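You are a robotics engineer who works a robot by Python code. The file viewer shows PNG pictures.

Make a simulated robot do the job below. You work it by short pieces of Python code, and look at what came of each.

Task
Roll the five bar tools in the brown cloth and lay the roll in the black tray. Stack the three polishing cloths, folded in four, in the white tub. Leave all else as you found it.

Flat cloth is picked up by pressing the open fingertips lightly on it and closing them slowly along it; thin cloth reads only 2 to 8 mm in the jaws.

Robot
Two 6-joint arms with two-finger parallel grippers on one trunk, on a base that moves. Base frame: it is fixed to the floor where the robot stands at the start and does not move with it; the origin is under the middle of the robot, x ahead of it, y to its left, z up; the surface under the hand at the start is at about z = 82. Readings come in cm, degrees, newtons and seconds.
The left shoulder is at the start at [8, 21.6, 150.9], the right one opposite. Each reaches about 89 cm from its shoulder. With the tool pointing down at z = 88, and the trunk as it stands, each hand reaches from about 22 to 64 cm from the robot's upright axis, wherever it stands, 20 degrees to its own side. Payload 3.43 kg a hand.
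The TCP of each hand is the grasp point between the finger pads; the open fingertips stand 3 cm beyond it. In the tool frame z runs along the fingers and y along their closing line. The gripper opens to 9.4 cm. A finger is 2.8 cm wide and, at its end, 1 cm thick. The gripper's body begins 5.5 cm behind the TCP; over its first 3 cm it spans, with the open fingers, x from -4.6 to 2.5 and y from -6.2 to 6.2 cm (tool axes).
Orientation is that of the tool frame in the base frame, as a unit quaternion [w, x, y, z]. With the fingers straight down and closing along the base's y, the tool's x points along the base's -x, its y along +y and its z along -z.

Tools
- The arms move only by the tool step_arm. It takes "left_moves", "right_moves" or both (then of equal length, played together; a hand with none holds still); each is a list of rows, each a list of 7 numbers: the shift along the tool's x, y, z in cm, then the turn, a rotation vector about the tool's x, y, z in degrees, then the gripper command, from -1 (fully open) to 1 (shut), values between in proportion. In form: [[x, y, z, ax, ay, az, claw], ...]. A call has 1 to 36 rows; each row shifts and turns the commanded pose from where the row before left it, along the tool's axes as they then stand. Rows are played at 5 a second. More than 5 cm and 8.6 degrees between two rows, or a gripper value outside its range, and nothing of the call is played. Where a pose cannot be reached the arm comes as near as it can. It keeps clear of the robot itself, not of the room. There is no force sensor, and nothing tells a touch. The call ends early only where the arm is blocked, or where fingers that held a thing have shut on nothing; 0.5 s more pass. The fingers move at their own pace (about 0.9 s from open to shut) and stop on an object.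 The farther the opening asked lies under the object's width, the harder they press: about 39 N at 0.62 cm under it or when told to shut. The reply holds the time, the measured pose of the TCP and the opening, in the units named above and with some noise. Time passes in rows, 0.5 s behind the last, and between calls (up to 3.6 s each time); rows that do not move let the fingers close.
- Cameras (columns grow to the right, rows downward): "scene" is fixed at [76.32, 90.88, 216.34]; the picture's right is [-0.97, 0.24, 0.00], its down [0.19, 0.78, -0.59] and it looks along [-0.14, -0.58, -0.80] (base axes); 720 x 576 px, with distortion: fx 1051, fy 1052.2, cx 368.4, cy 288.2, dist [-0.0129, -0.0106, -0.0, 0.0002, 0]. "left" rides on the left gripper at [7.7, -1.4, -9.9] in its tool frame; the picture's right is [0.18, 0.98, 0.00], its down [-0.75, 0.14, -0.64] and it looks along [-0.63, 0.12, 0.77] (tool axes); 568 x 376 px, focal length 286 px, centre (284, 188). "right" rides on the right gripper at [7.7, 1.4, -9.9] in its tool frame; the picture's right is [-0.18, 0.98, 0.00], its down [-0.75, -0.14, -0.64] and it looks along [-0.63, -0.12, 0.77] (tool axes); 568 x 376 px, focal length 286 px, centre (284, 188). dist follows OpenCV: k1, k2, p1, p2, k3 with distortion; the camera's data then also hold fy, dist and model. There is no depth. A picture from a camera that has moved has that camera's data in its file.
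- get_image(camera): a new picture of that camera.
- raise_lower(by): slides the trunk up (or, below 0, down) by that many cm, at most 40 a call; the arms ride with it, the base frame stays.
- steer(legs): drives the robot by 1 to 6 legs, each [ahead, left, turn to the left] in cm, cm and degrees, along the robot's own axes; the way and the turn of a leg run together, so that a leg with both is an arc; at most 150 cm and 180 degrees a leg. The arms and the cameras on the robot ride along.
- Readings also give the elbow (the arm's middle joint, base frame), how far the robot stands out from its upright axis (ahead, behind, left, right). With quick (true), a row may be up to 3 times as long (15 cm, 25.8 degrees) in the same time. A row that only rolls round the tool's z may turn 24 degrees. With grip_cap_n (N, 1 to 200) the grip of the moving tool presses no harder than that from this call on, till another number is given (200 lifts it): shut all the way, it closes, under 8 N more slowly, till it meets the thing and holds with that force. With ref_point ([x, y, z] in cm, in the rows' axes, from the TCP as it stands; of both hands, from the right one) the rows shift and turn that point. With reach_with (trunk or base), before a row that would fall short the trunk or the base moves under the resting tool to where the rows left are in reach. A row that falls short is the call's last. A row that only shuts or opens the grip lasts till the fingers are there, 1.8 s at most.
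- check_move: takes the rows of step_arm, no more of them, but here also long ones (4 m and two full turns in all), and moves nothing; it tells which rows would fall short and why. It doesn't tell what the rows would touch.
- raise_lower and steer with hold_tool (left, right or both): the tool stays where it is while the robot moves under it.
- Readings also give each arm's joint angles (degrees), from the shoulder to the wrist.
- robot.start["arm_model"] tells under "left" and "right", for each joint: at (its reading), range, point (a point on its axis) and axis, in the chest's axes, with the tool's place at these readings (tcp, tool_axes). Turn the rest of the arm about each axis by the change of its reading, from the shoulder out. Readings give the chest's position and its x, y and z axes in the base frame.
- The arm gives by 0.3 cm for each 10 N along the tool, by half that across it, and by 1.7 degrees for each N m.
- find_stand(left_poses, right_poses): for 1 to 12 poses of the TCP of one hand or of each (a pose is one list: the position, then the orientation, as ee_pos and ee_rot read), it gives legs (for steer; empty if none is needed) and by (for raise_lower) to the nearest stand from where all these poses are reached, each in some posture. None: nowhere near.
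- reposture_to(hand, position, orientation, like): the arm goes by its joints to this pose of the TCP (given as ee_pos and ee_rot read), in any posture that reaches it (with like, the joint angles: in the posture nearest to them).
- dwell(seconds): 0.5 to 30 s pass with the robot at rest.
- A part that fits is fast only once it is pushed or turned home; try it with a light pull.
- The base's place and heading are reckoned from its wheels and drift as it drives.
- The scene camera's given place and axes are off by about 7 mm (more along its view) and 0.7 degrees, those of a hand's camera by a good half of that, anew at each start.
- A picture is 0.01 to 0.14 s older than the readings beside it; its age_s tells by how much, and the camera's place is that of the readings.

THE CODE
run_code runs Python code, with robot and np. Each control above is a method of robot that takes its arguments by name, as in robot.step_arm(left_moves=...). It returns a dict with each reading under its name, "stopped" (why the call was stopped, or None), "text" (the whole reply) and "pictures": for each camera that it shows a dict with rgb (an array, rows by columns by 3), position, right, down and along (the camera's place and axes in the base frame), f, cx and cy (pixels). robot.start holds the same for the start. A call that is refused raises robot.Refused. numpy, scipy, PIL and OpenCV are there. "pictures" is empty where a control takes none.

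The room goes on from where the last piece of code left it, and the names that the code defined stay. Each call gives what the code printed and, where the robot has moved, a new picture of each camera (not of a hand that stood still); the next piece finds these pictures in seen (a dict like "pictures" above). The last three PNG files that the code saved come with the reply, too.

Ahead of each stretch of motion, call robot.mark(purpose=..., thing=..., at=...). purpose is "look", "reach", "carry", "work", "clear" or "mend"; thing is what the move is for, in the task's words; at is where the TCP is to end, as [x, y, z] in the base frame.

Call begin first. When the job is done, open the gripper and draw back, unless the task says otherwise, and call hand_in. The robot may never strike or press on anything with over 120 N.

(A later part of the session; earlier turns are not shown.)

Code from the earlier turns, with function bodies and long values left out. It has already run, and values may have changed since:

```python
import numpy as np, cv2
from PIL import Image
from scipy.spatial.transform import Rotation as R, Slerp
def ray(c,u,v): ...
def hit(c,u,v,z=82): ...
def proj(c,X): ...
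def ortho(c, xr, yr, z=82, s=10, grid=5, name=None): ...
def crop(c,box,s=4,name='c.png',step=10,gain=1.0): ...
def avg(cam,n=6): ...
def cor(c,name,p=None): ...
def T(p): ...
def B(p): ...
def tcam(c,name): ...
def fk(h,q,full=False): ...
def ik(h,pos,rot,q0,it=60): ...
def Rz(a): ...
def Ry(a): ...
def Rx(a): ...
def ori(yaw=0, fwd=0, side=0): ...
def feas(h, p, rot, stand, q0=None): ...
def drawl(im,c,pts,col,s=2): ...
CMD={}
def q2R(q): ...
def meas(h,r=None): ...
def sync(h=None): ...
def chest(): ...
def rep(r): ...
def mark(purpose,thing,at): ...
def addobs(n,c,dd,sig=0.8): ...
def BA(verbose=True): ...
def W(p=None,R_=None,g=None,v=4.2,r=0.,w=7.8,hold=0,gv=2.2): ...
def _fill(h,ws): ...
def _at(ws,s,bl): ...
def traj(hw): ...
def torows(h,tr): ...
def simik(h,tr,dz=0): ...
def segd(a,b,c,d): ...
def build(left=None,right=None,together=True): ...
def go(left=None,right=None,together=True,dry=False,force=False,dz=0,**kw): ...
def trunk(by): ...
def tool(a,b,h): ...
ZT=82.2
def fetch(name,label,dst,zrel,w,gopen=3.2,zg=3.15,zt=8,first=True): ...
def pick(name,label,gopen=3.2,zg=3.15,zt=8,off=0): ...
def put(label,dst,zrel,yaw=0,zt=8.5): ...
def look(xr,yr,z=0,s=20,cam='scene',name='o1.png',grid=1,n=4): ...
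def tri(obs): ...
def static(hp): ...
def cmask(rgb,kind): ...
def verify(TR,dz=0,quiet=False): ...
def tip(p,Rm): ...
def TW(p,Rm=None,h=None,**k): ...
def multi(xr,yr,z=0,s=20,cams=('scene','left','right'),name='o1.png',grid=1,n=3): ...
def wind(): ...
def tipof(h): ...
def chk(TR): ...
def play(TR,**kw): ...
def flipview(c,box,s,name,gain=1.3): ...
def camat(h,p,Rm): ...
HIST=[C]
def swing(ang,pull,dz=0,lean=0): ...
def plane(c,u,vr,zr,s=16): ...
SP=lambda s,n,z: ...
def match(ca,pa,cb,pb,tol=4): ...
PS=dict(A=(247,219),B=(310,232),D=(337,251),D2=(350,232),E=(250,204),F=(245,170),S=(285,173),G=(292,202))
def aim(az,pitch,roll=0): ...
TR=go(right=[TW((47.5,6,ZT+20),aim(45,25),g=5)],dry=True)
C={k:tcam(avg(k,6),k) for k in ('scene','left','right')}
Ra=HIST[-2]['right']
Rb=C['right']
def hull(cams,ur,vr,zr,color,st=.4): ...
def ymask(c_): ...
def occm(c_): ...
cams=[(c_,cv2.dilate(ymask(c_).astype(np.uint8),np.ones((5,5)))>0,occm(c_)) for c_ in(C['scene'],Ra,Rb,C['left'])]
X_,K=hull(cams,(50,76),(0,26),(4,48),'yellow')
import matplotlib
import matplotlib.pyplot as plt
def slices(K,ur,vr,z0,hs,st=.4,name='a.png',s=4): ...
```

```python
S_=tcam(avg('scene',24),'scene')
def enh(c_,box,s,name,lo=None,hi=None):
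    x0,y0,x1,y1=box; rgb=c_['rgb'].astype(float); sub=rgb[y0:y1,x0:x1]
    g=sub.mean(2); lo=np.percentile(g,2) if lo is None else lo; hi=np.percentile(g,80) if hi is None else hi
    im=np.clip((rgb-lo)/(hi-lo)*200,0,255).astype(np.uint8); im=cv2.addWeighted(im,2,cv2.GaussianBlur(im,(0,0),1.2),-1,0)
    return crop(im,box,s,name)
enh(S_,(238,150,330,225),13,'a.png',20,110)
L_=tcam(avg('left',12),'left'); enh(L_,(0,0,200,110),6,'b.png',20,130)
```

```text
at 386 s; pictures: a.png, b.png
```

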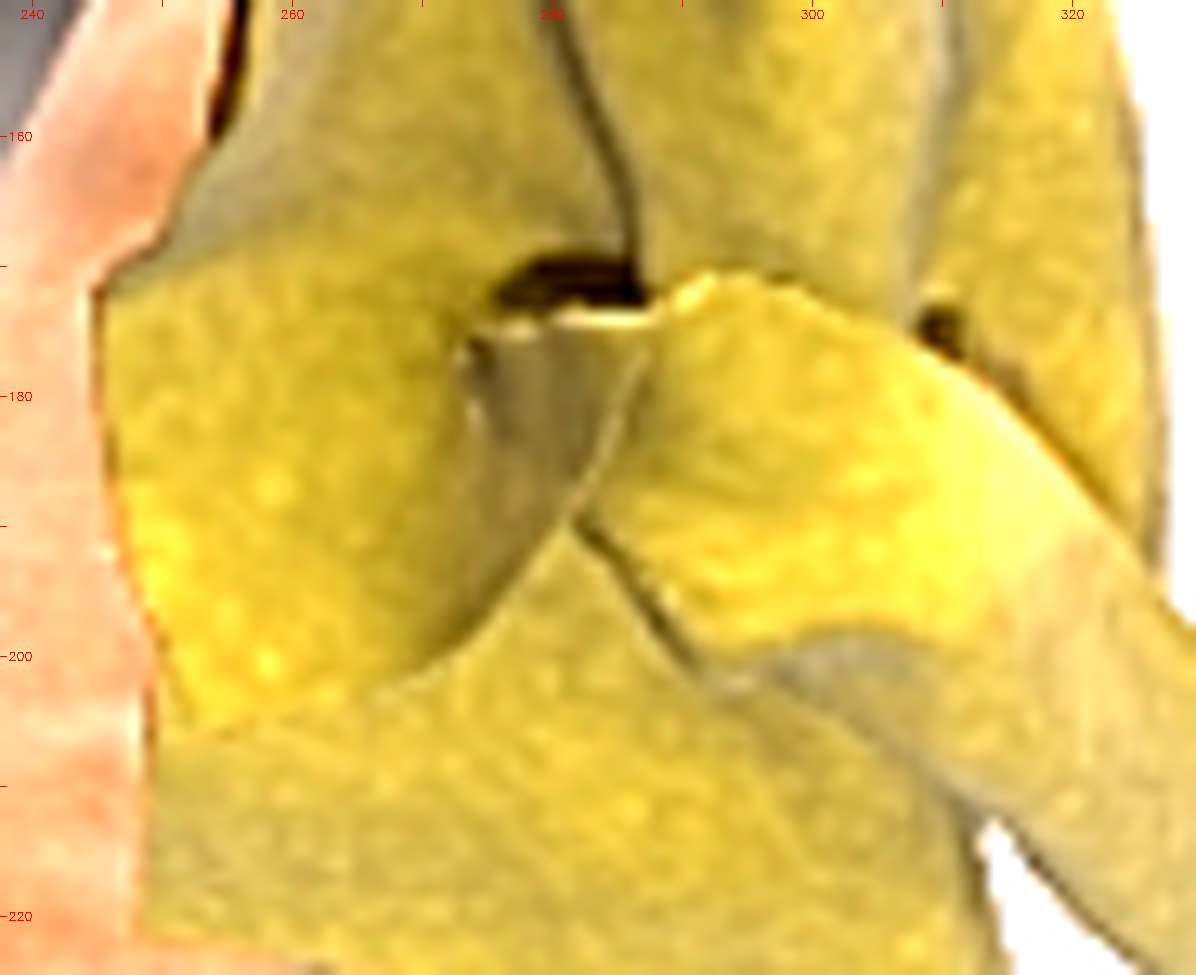

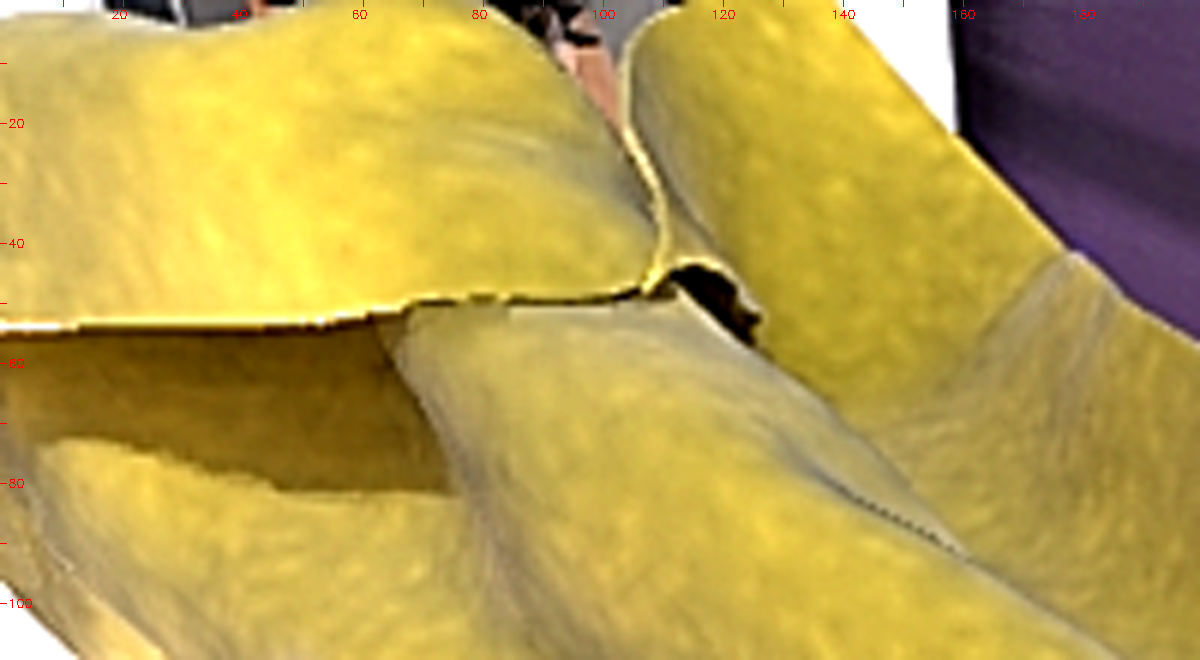

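```python
Lw=[TW((63,15,ZT+45),ori(-10,45,-15),r=3,w=7.5),TW((62,16,ZT+44),ori(90,18,-42),w=7.5)]
Rw=[W(hold=6),TW((55,-5,ZT+29),ori(0,20,68),g=5,w=7.5)]
TR=go(left=Lw,right=Rw,together=False,dry=True); chk(TR)
w,Q,PT=simik('left',TR['left']); print(Q[::3].round().astype(int))
w,Q,PT=simik('right',TR['right']); print(Q[::3].round().astype(int))
```

```text
left rows 29 ik miss 1.70cm 9.1deg @22 max dq 7 j6 min -115 j4 min 125 elbow zmin 115 body low 45.5 qend [20, 18, 0, 125, 56, -115, 117]
right rows 29 ik miss 0.01cm 0.0deg @8 max dq 15 j6 min -78 j4 min 113 elbow zmin 115 body low 16.3 qend [1, -11, 0, 116, 64, -78, 14]
arm-arm clearance 11.2 @5
left hand would fall short: row 14, 15, 16, 17, 18, 19, 20, 21, 22, 23, 24, 25, 26, 27, 28 (row 14: joint 5 at its end (1 is at the shoulder); short by 0.2 cm and 7.0 degrees; no clear posture reaches the last pose from here; it does with the base -7.1 cm ahead and 7.1 to the left; it does with the tool turned by [-4.0, -10.0, 10.0] degrees about the base axes; with reach_with the robot looks for a place from which the rows are in reach)
[[  -9    7    0  146   -8  -99  -81]
 [  -7    9    0  146   -4 -104  -60]
 [  -5   11    0  145    0 -107  -39]
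 [  -2   13    0  144    5 -111  -17]
 [   1   15    0  142   10 -115    5]
 [   4   15    0  140   16 -115   26]
 [   8   15    0  137   25 -115   48]
 [  12   16    0  133   35 -115   70]
 [  16   17    0  129   45 -115   92]
 [  19   18    0  125   55 -115  113]]
[[-48 -23   0 113  -7 -25   7]
 [-48 -23   0 113  -7 -25   7]
 [-45 -23   0 114   3 -26   1]
 [-27 -22   0 119  36 -43 -12]
 [-12 -18   0 120  52 -61  -5]
 [  0 -12   0 117  63 -76  11]
 [  1 -11   0 116  64 -78  14]
 [  1 -11   0 116  64 -78  14]
 [  1 -11   0 116  64 -78  14]
 [  1 -11   0 116  64 -78  14]]
at 386 s; pictures: scene
```

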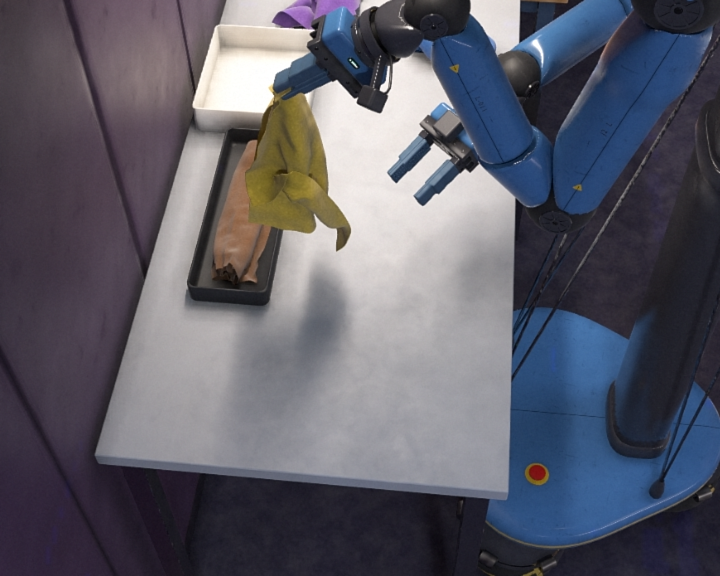

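```python
Lw=[TW((63,13,ZT+43),ori(-5,52,-18),r=3,w=8.3),TW((62,12,ZT+42),ori(85,32,-45),w=8.3)]
Rw=[W(hold=4),TW((54,-9,ZT+27),ori(0,20,68),g=5,w=7.5)]
TR=go(left=Lw,right=Rw,together=False,dry=True)
mark('work','yellow polishing cloth',(60,13.5,ZT+44))
play(TR)
C={k:tcam(avg(k,6),k) for k in ('scene','left','right')}; HIST.append(C)
```

```text
left rows 27 ik miss 0.01cm 0.0deg @26 max dq 8 j6 min -108 j4 min 133 elbow zmin 115 body low 41.3 qend [14, 9, 0, 133, 47, -104, 113]
right rows 27 ik miss 0.01cm 0.0deg @5 max dq 16 j6 min -84 j4 min 113 elbow zmin 115 body low 16.3 qend [10, -12, 0, 114, 67, -84, 7]
arm-arm clearance 11.8 @0
t=391.9 stopped=None chest=150.8
 left [ 60.45  13.8  126.08] z[ 0.53 -0.6  -0.6 ] gap 0.29 err [0.04 0.   0.08] 0.4deg q[14, 9, 0, 133, 46, -104, 113]
 right [ 52.96 -11.6  110.27] z[ 0.34  0.87 -0.35] gap 4.97 err [-0.01  0.02  0.01] 0.4deg q[10, -12, 0, 114, 68, -84, 7]
at 396 s; pictures: scene, right, left
```

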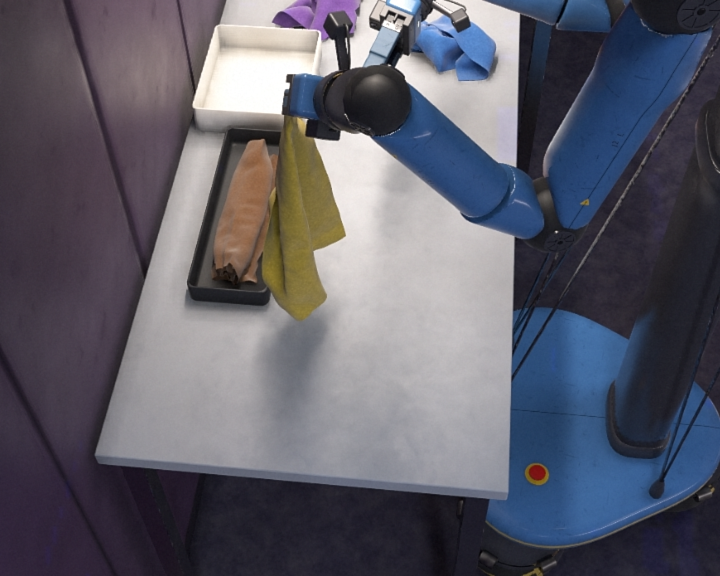

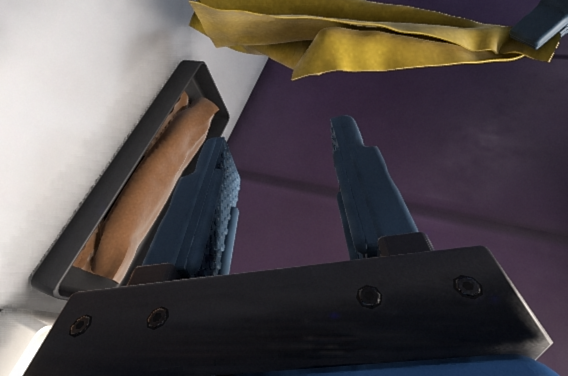

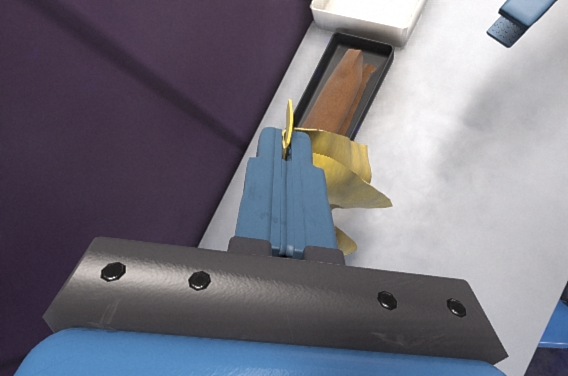

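```python
C={k:tcam(avg(k,8),k) for k in ('scene','left','right')}; HIST.append(C)
crop(C['scene'],(250,105,360,330),5,'a.png',gain=1.5)
crop(C['right'],(170,0,568,100),3,'b.png',gain=1.4)
crop(C['left'],(270,90,410,270),5,'c.png',gain=1.0)
```

```text
at 396 s; pictures: a.png, b.png, c.png
```

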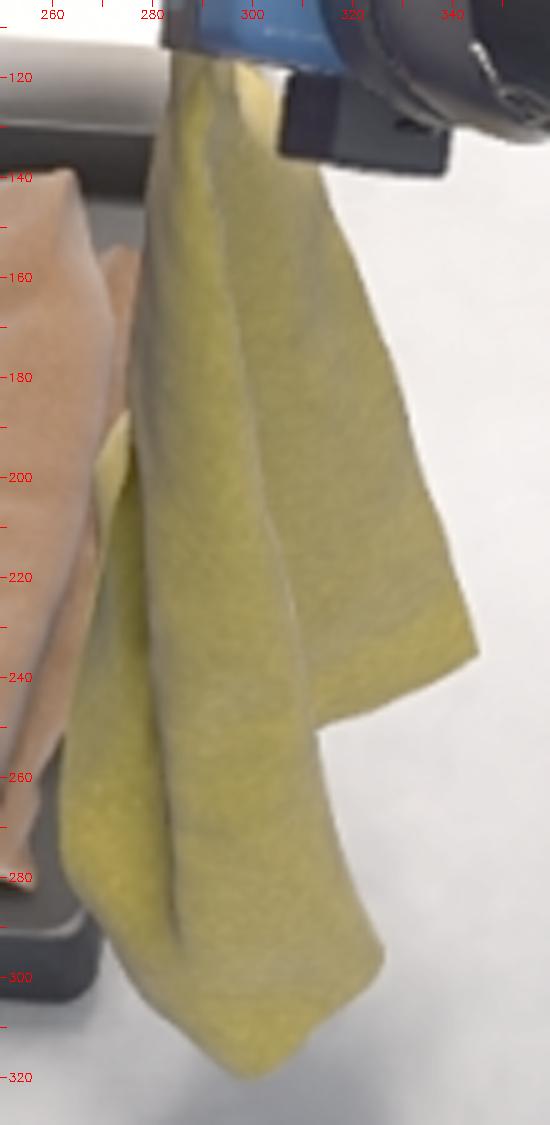

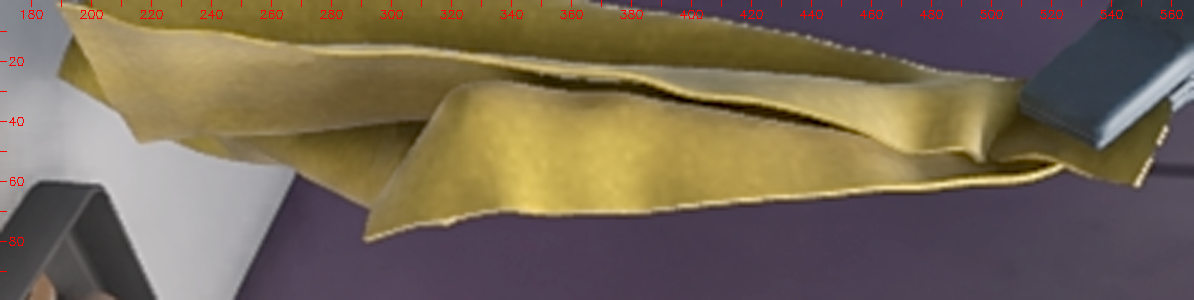

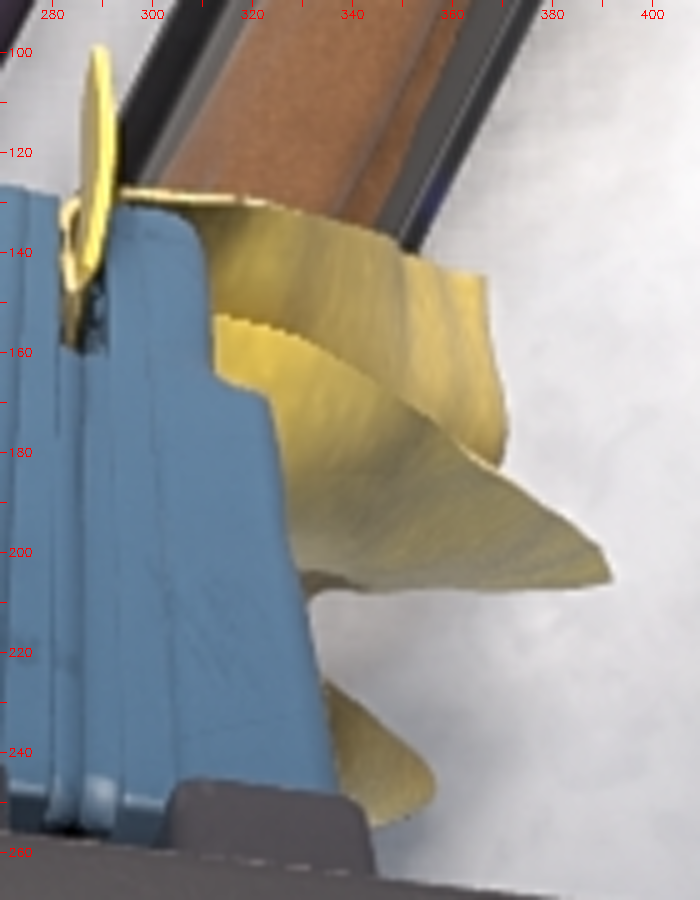

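```python
match(C['left'],dict(p=(366.5,144.5),q=(392,205.5),r=(356,246),t=(289,98)),C['right'],dict(c=(291.5,79.5),k=(190,1),m=(215,46),n=(189,25),o=(323,27),t=(549,61)),8)
print()
match(C['left'],dict(p=(366.5,144.5),q=(392,205.5),r=(356,246)),C['scene'],dict(c4=(345,235),b=(300,320),e=(326,296),f=(262,275)),8)
print()
match(C['right'],dict(c=(291.5,79.5),k=(190,1),m=(215,46),n=(189,25)),C['scene'],dict(c4=(345,235),b=(300,320),e=(326,296),f=(262,275)),8)
print(tipof('left')-[0,0,ZT])
```

```text
p c [61.7  4.3 22.3] res 1.0
q k [56.4  8.1 11.1] res 0.4
r k [59.6 15.7  5.2] res 7.7
t t [62.1  9.8 43.9] res 1.0

p b [ 72.3 -15.6 -45.6] res 7.6
q c4 [56.4  8.1 11.1] res 0.3
r e [58.7 16.1  5.8] res 1.0

k c4 [56.4  8.1 11.2] res 0.2
k b [62.3 18.6  2.5] res 1.1
k e [59.4 15.2  5.2] res 7.2
n b [63.7 17.3  1.5] res 7.9
[62. 12. 42.]
at 396 s; pictures: none, as the robot has not moved
```

```python
for h in(21,22.3,24): print(h,hit(C['left'],370,178,ZT+h).round(1),proj(C['right'],hit(C['left'],370,178,ZT+h)).round(0))
pc=np.array([61.7,4.3,ZT+22.3])
Rg=aim(88,12); print(Rg.round(2))
mark('reach','yellow polishing cloth',pc)
TR=go(right=[TW(pc+[0,0,.9]-4.5*Rg[:,2],Rg,g=4.5,w=8.3)],dry=True); chk(TR)
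print(np.degrees(R.from_matrix(Rg@CMD['right'][1].T).magnitude()))
```

```text
21 [ 59.9   7.5 103.2] [286.  42.]
22.3 [ 59.7   7.7 104.5] [299.  40.]
24 [ 59.5   8.  106.2] [317.  36.]
[[-0.01 -1.    0.03]
 [-0.21  0.03  0.98]
 [-0.98  0.   -0.21]]
right rows 12 ik miss 0.00cm 0.0deg @0 max dq 9 j6 min -86 j4 min 77 elbow zmin 114 body low 17.2 qend [-2, 11, 0, 77, 78, -86, -91]
arm-arm clearance 19.5 @9
every row is in reach
89.54460091214276
at 396 s; pictures: scene
```

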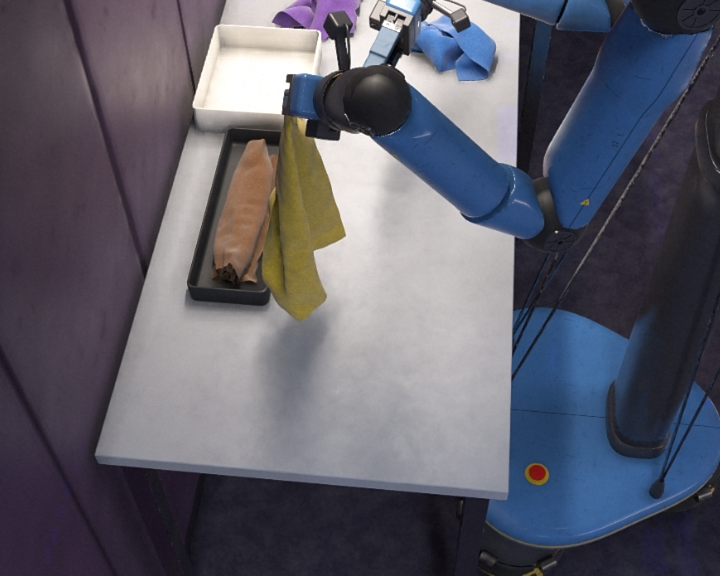

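```python
Rg=aim(100,12)
go(right=[TW(pc+[-.4,0,1.0]-3.0*Rg[:,2],Rg,g=4.2,w=8.3)])
C={k:tcam(avg(k,5),k) for k in ('left','right')}; HIST.append(C)
crop(C['right'],(180,0,400,280),3,'b.png',gain=1.2)
crop(C['left'],(270,40,430,230),4,'c.png',gain=1.0)
print(proj(C['right'],pc),proj(C['left'],pc))
```

```text
t=398.9 stopped=None chest=150.8
 left [ 60.51  13.85 126.05] z[ 0.53 -0.6  -0.6 ] gap 0.29 err [0.1  0.05 0.05] 0.4deg q[14, 9, 0, 133, 47, -104, 113]
 right [ 62.25  -1.43 106.66] z[-0.17  0.96 -0.21] gap 4.37 err [-0.06  0.05 -0.09] 0.2deg q[-4, 21, 0, 63, 77, -94, -98]
[270.2  102.37] [366.76 145.46]
at 399 s; pictures: scene, right, b.png, c.png
```

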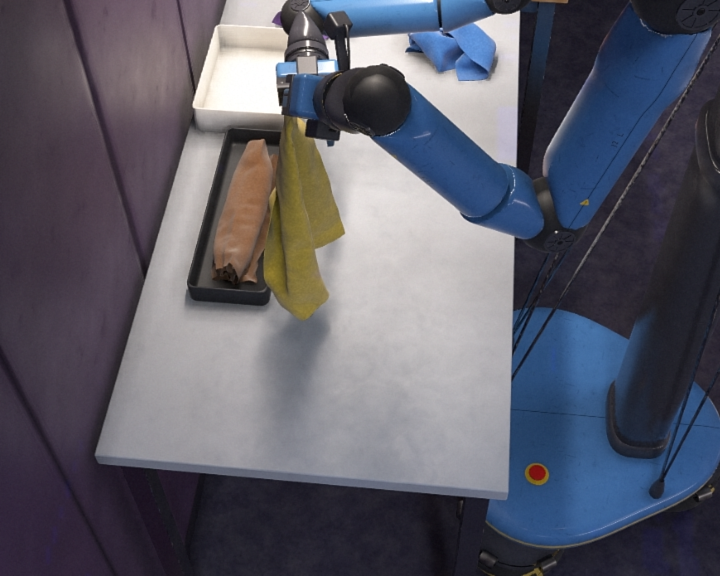

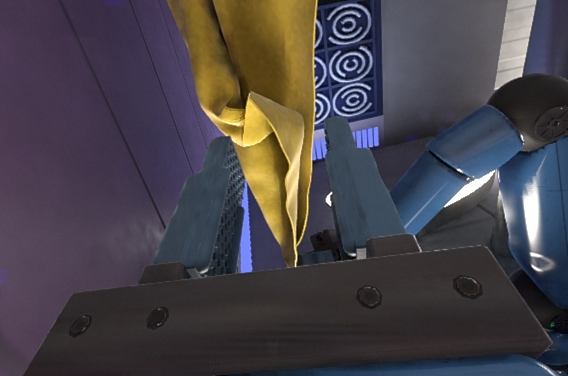

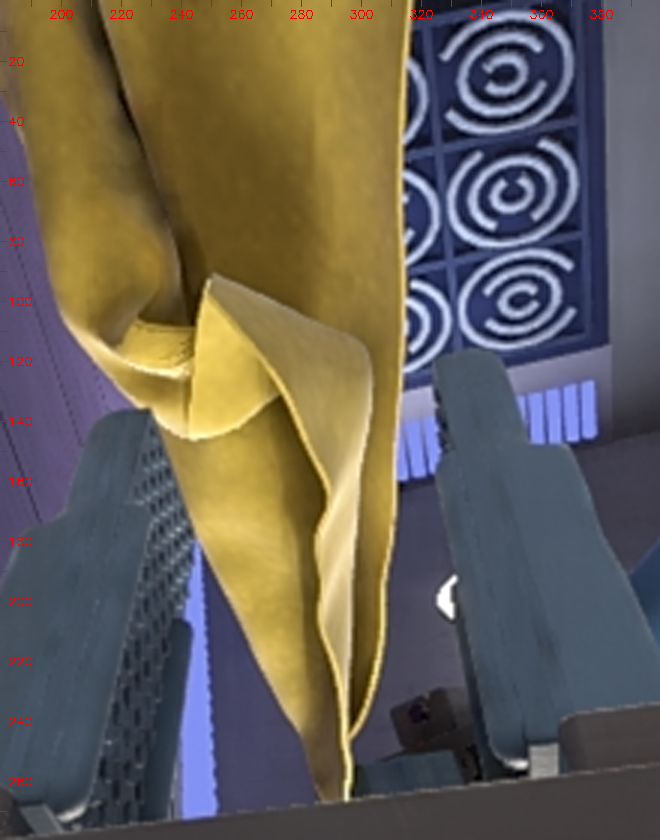

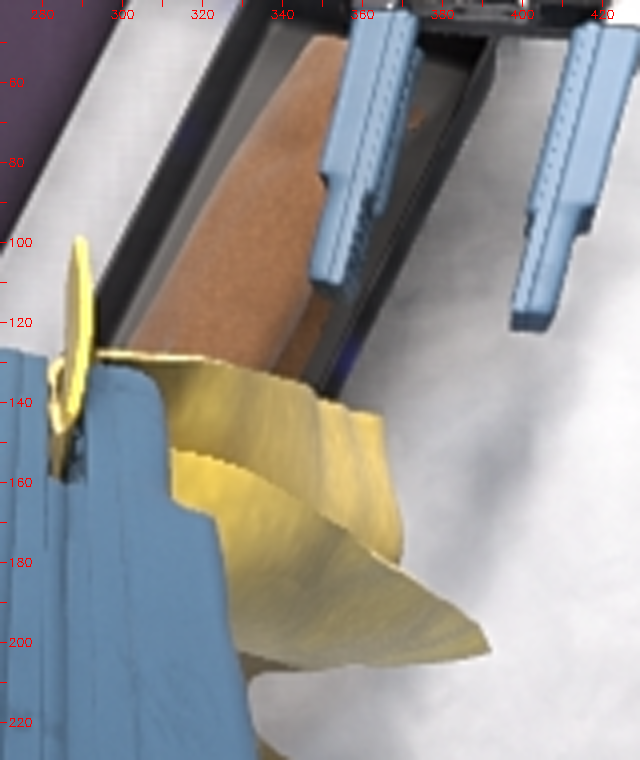

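```python
pc,res=tri([(C['right'],(250.3,91.5)),(C['left'],(365.3,143))]); print(pc-[0,0,ZT],res)
f2,res=tri([(C['right'],(301,116)),(C['left'],(370,175))]); print(f2-[0,0,ZT],res)
dz=Rg[:,2]; side=Rg[:,1]
tgt=pc+2.1*dz+1.0*(-Rg[:,0])+.7*side; print(tgt-[0,0,ZT],Rg.round(2))
r=go(right=[TW(tgt-2*dz,Rg,v=1.8,r=.8),TW(tgt,Rg,v=1.5),W(g=0,gv=9,hold=1)])
C={k:tcam(avg(k,3),k) for k in ('left','right')}; HIST.append(C)
```

```text
[62.41  3.79 21.39] [[4.4, -1.9], [-1.9, -0.9]]
[59.58  7.8  24.32] [[-0.7, 0.2], [0.4, 0.1]]
[61.33  5.9  21.93] [[ 0.04 -0.98 -0.17]
 [-0.2  -0.17  0.96]
 [-0.98  0.   -0.21]]
t=401.2 stopped=None chest=150.8
 left [ 60.49  13.84 126.05] z[ 0.53 -0.6  -0.6 ] gap 0.29 err [0.08 0.05 0.05] 0.4deg q[14, 9, 0, 133, 47, -104, 113]
 right [ 61.82   3.07 104.74] z[-0.17  0.96 -0.21] gap 0.18 err [-0.02  0.06 -0.01] 0.4deg q[-10, 22, 0, 57, 78, -88, -100]
at 402 s; pictures: scene, right
```

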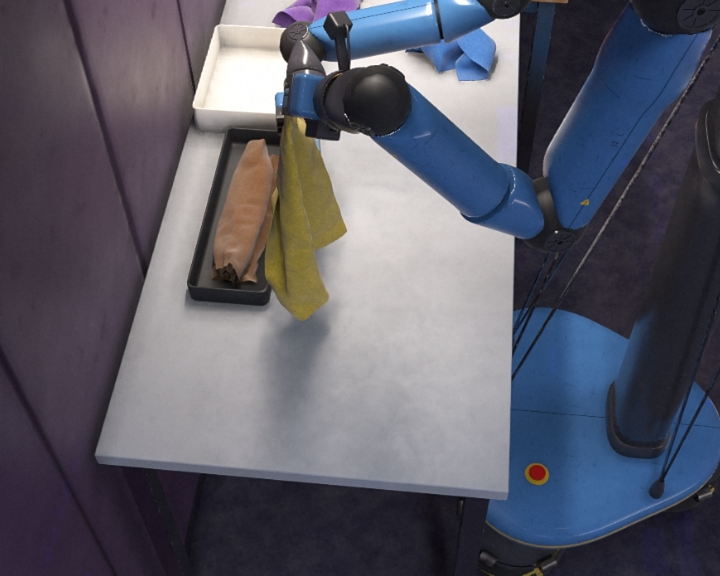

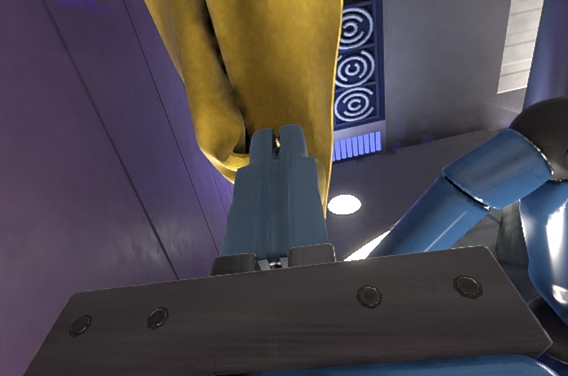

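```python
mark('work','yellow polishing cloth',(60,-11,ZT+41))
Lw=[TW((62,12,ZT+41),ori(85,32,-45),r=3,v=3),TW((62,11.5,ZT+39),ori(88,32,-42),v=3)]
Rw=[TW((61.7,-3,ZT+26.5),ori(90,15,62),r=5,v=3.5),TW((62,-9.7,ZT+39),ori(90,32,42),v=3.5)]
TR=go(left=Lw,right=Rw,dry=True)
print([round(float(np.linalg.norm((a[0]+3*a[1][:,2])-(b[0]+3*b[1][:,2]))),1) for a,b in zip(TR['left'],TR['right'])])
play(TR)
C={k:tcam(avg(k,5),k) for k in ('scene','left','right')}; HIST.append(C)
```

```text
left rows 9 ik miss 0.00cm 0.0deg @7 max dq 1 j6 min -104 j4 min 132 elbow zmin 115 body low 38.8 qend [12, 6, 0, 132, 42, -101, 111]
right rows 9 ik miss 0.01cm 0.0deg @1 max dq 13 j6 min -95 j4 min 66 elbow zmin 115 body low 16.1 qend [-3, 5, 0, 132, 33, -95, -59]
arm-arm clearance 17.4 @5
[20.7, 20.3, 20.2, 20.0, 19.8, 19.5, 19.7, 20.5, 21.2]
t=404.2 stopped=None chest=150.8
 left [ 60.48  13.07 123.21] z[ 0.53 -0.57 -0.63] gap 0.29 err [ 0.07 -0.13  0.12] 0.3deg q[12, 6, 0, 132, 42, -101, 112]
 right [ 60.4  -11.23 123.18] z[ 0.53  0.57 -0.63] gap 0.16 err [-0.02  0.18  0.09] 0.4deg q[-4, 5, 0, 132, 32, -95, -58]
at 407 s; pictures: scene, right, left
```

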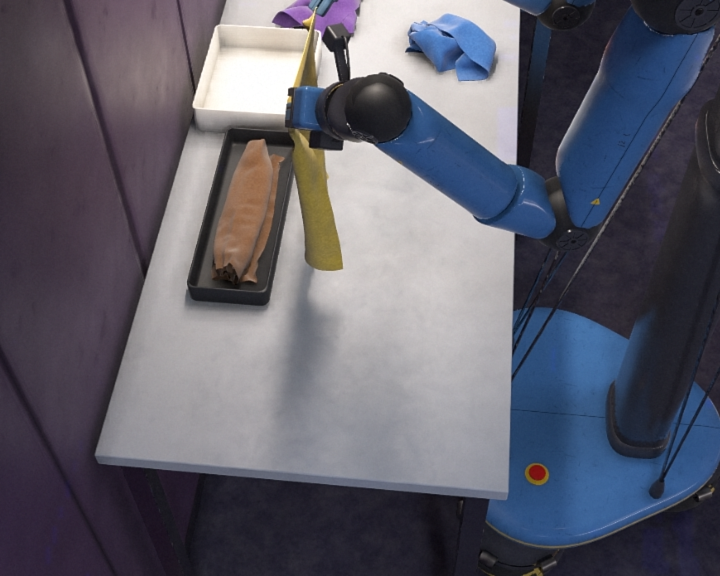

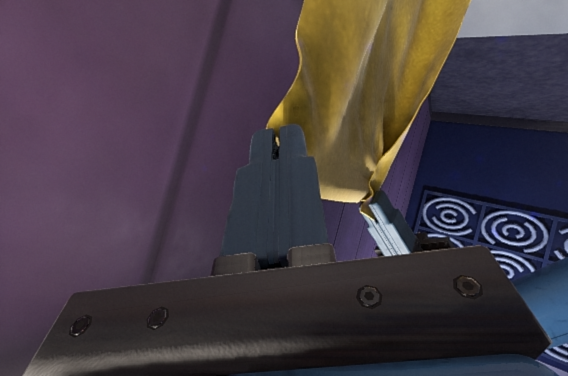

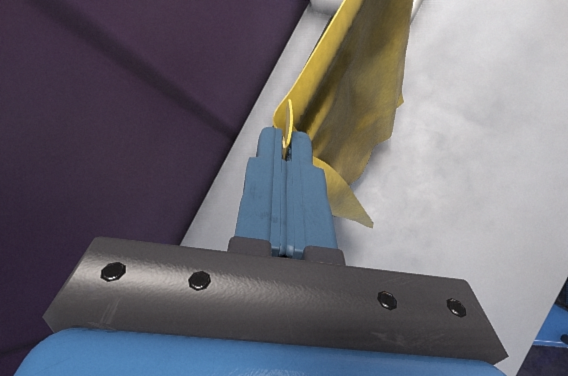

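```python
crop(C['right'],(255,0,480,270),4,'a.png',gain=1.3)
crop(C['left'],(255,0,430,240),4,'b.png',gain=1.1)
crop(C['scene'],(275,0,360,285),4,'c.png',gain=1.4)
match(C['left'],dict(q=(373,226),w=(403,103),x=(389,138)),C['scene'],dict(a=(342,268),b=(312,268),c=(329,177)),6)
```

```text
q a [56.6 11.7  7.4] res 0.1
w c [61.2 -8.1  6.5] res 0.5
x c [59.6  1.2 16.4] res 0.8
at 407 s; pictures: a.png, b.png, c.png
```

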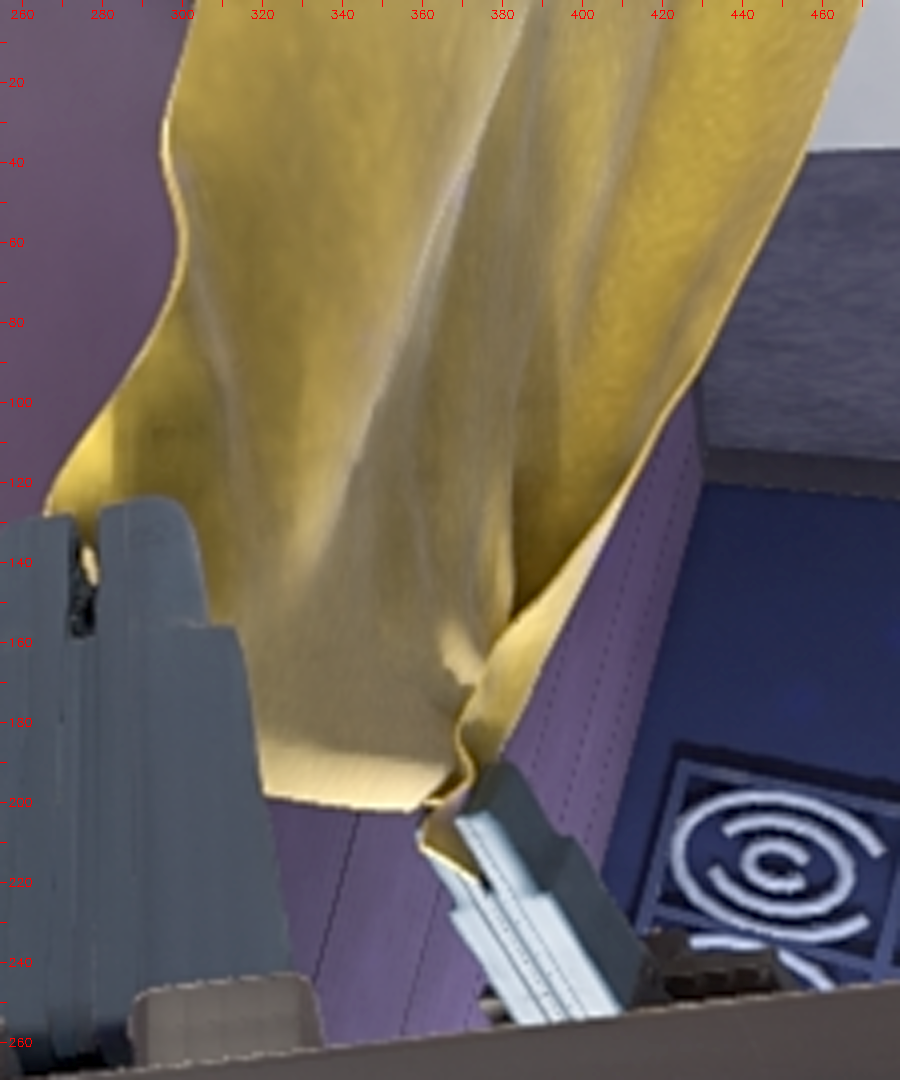

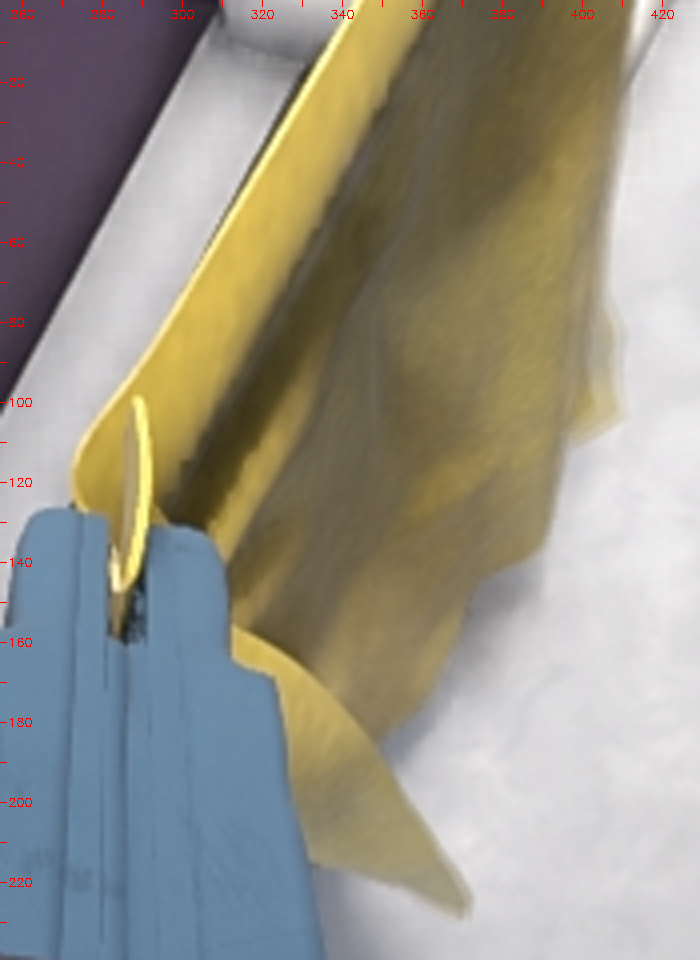

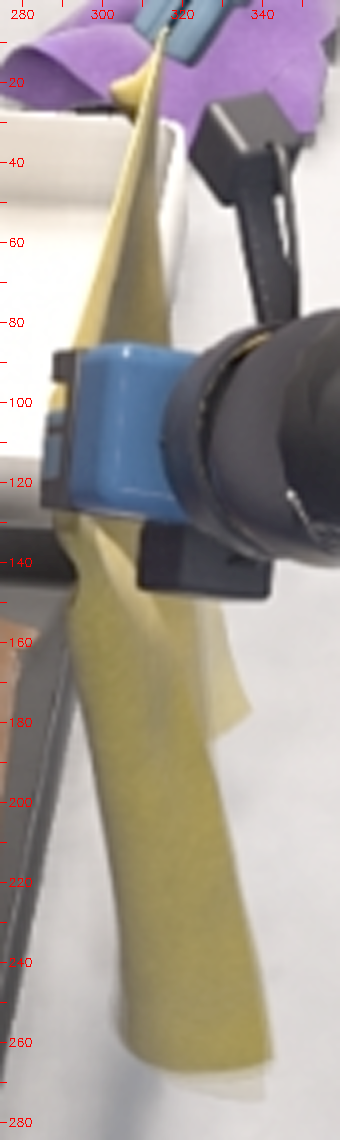

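```python
mark('mend','yellow polishing cloth',(61,4,ZT+21))
Rl=aim(-80,20,180)
Lw=[TW((62,7.5,ZT+31),ori(88,22,-58),r=4,v=3.5),TW((62,-.4,ZT+24.8),Rl,v=3.2),W(g=4.4,gv=9,hold=1),TW((61.2,5.5,ZT+21.5),Rl,v=3)]
Rw=[TW((62,-9.5,ZT+41),ori(90,34,42),r=4,v=3.5),TW((62,-9.5,ZT+43),ori(90,37,42),v=3.2),W(hold=1),W(hold=1)]
TR=go(left=Lw,right=Rw,dry=True)
print([round(float(np.linalg.norm((a[0]+3*a[1][:,2])-(b[0]+3*b[1][:,2]))),1) for a,b in zip(TR['left'],TR['right'])])
play(TR)
C={k:tcam(avg(k,3),k) for k in ('scene','left','right')}; HIST.append(C)
```

```text
left rows 14 ik miss 0.00cm 0.0deg @1 max dq 7 j6 min -99 j4 min 84 elbow zmin 115 body low 20.1 qend [13, 7, 0, 84, 70, -93, 89]
right rows 14 ik miss 0.01cm 0.0deg @2 max dq 1 j6 min -96 j4 min 133 elbow zmin 115 body low 39.1 qend [-5, 7, 0, 138, 29, -96, -54]
arm-arm clearance 16.4 @6
[20.5, 19.7, 19.3, 19.2, 19.2, 19.8, 20.3, 20.3, 20.3, 21.4, 23.2, 25.2, 26.2, 26.2]
t=410.7 stopped=None chest=150.8
 left [ 60.85   8.33 104.77] z[ 0.17 -0.93 -0.34] gap 4.39 err [0.14 0.05 0.04] 0.3deg q[13, 7, 0, 84, 70, -92, 89]
 right [ 60.15 -11.01 126.96] z[ 0.6   0.53 -0.6 ] gap 0.16 err [-0.04  0.1  -0.02] 0.3deg q[-5, 7, 0, 138, 29, -97, -54]
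at 413 s; pictures: scene, right, left
```

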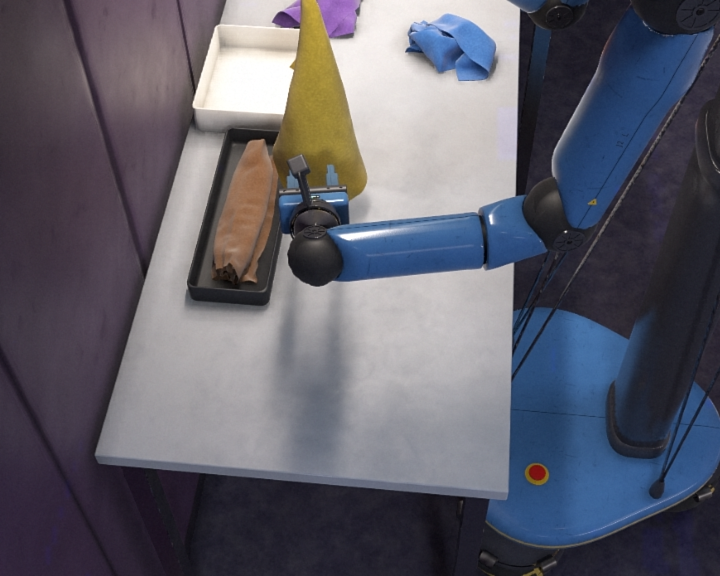

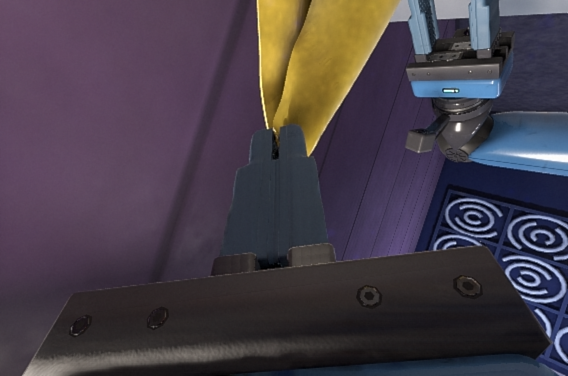

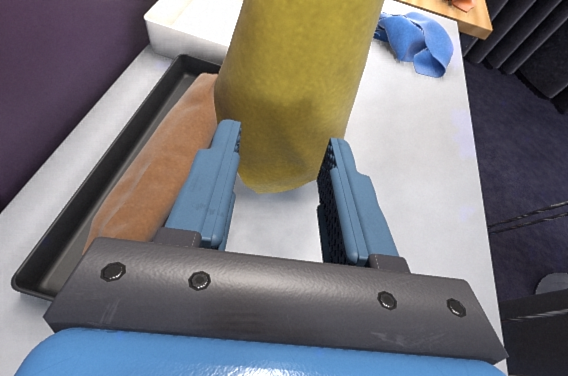

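```python
C={k:tcam(avg(k,6),k) for k in ('scene','left','right')}; HIST.append(C)
crop(C['right'],(240,0,420,170),5,'a.png',gain=1.3)
crop(C['scene'],(260,0,390,240),5,'c.png',gain=1.4)
crop(C['left'],(190,0,400,220),4,'b.png',gain=1.2)
```

```text
at 417 s; pictures: a.png, c.png, b.png
```

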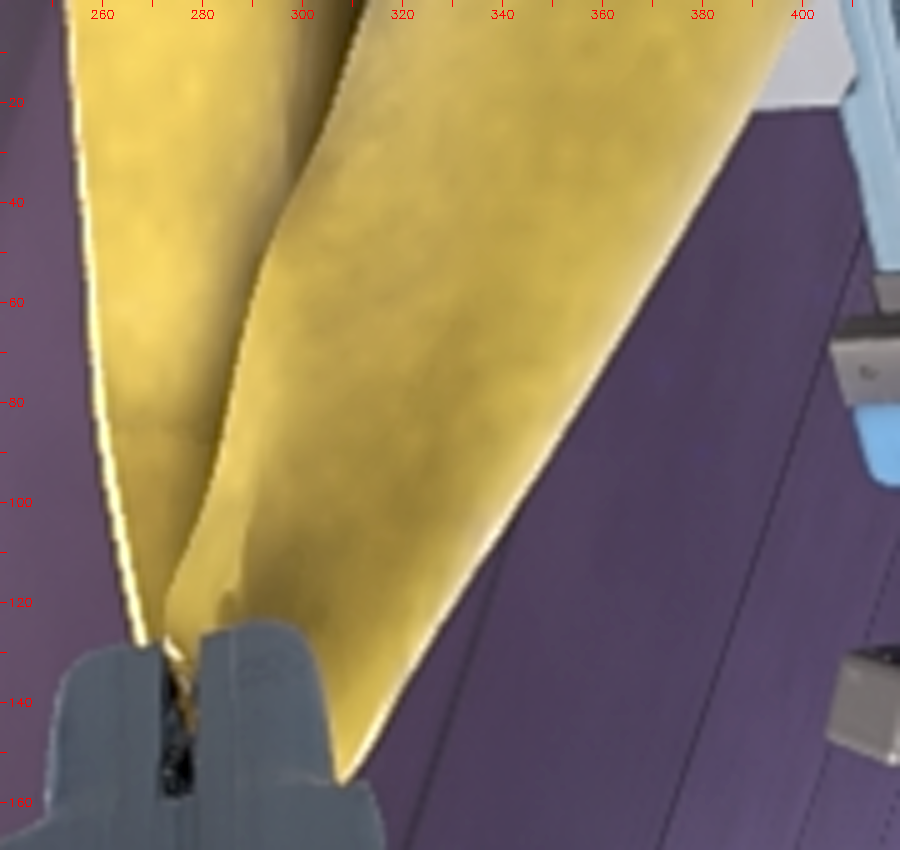

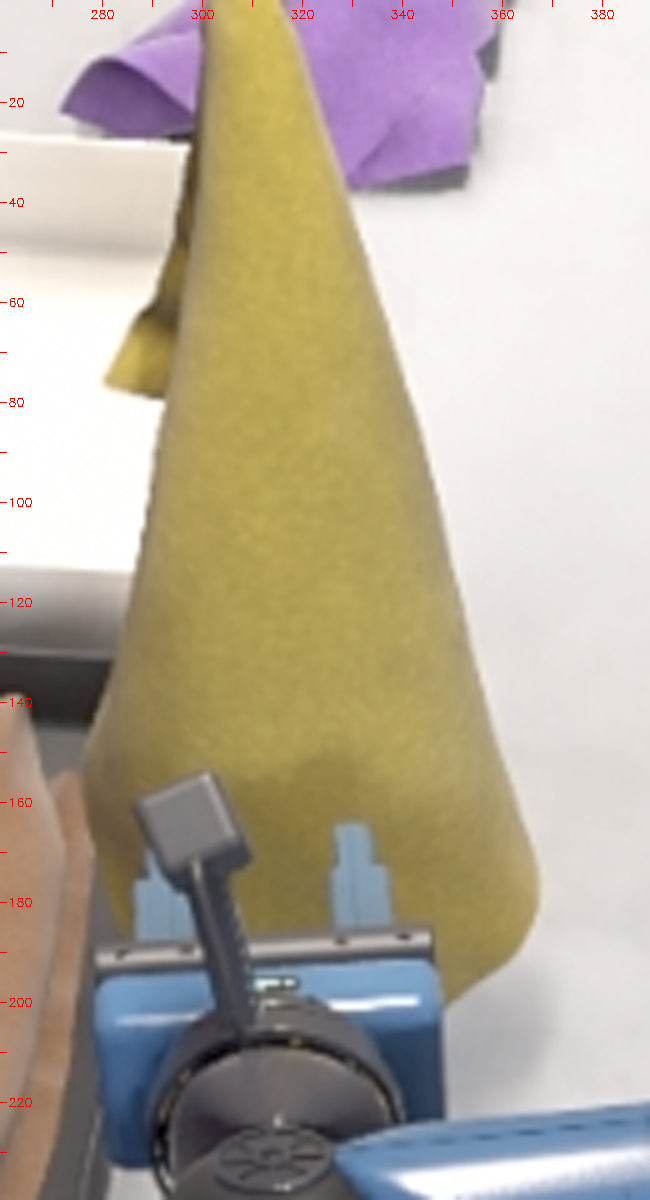

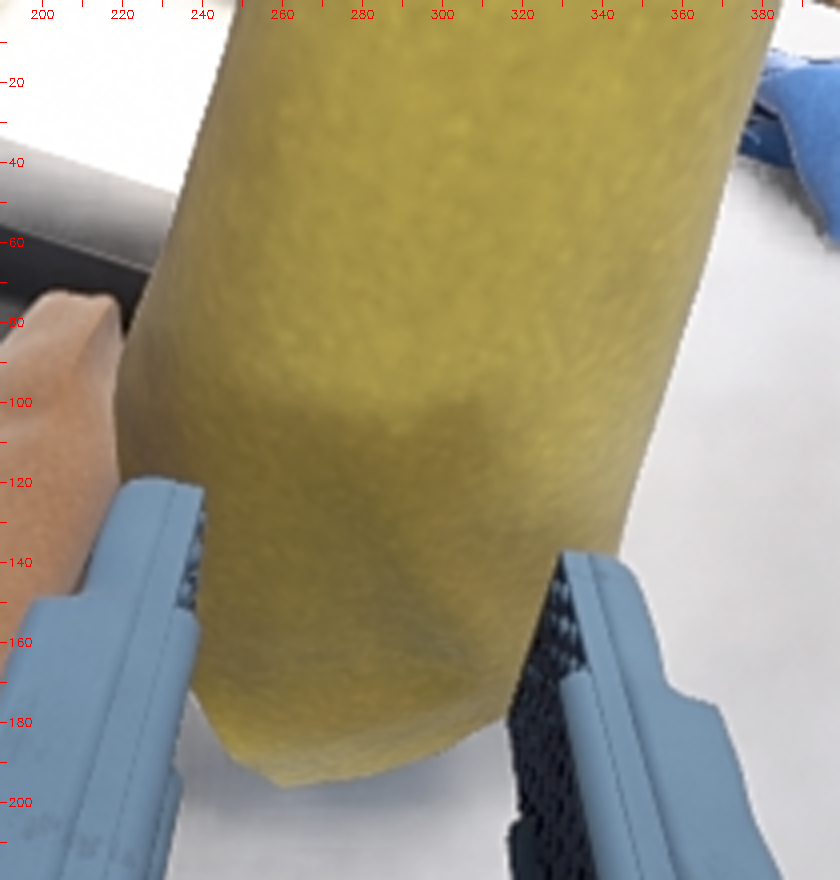

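```python
pr,R0_=CMD['right']
mark('work','yellow polishing cloth',pr)
Rw=[W(pr,R0_@Rz(90),w=15,r=.01),W(pr,R0_@Rz(179),w=15)]
TR=go(right=Rw,dry=True)
tr=[(pr,R0_@Rz(a_),0) for a_ in np.cumsum([6,12,16,18,19,19,19,19,18,16,12,6])]
TR={'right':tr}; print(verify(TR)); chk(TR)
```

```text
right rows 13 ik miss 0.00cm 0.0deg @0 max dq 15 j6 min -96 j4 min 138 elbow zmin 115 body low 41.8 qend [-5, 7, 0, 138, 29, -96, 125]
arm-arm clearance 23.0 @2
right rows 12 ik miss 0.00cm 0.0deg @1 max dq 19 j6 min -96 j4 min 138 elbow zmin 115 body low 41.8 qend [-5, 7, 0, 138, 29, -96, 126]
arm-arm clearance 23.0 @2
True
every row is in reach
at 417 s; pictures: scene
```

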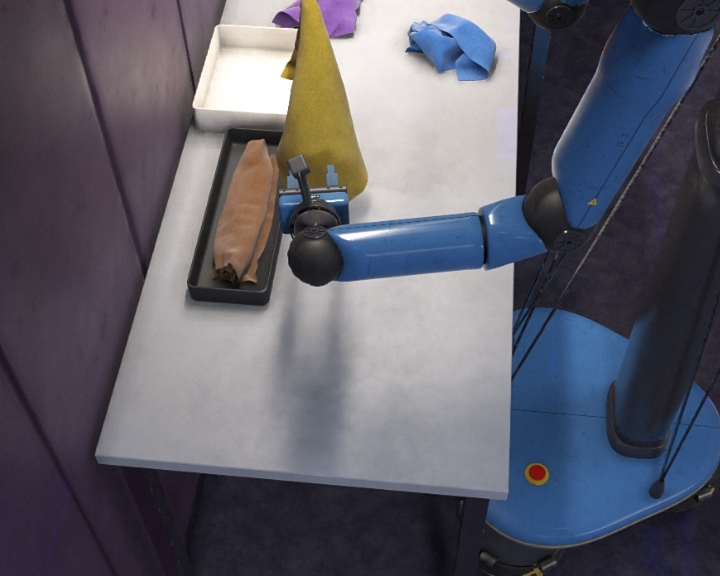

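```python
play(TR)
C={k:tcam(avg(k,3),k) for k in ('scene','left','right')}; HIST.append(C)
```

```text
t=419.7 stopped=None chest=150.8
 left [ 60.84   8.3  104.78] z[ 0.16 -0.93 -0.34] gap 4.39 err [0.13 0.03 0.05] 0.1deg q[13, 7, 0, 84, 70, -92, 89]
 right [ 60.18 -10.97 126.96] z[ 0.6   0.53 -0.59] gap 0.16 err [-0.01  0.13 -0.02] 0.1deg q[-6, 7, 0, 138, 29, -96, 126]
at 422 s; pictures: scene, right
```

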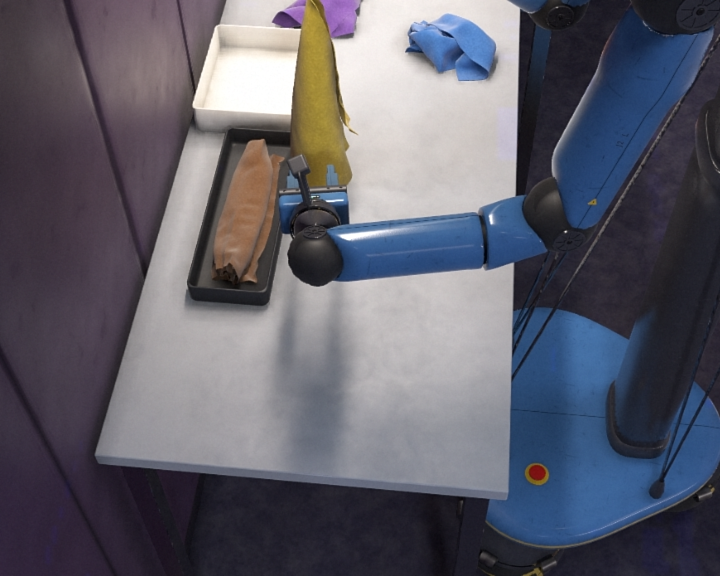

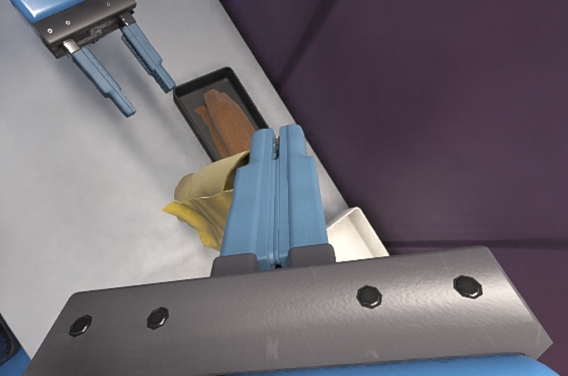

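```python
C={k:tcam(avg(k,4),k) for k in ('scene','left','right')}; HIST.append(C)
crop(C['right'],(140,120,290,270),6,'a.png',gain=1.2)
crop(C['scene'],(270,0,390,200),5,'c.png',gain=1.4)
crop(C['left'],(200,0,420,220),4,'b.png',gain=1.2)
```

```text
at 424 s; pictures: a.png, c.png, b.png
```

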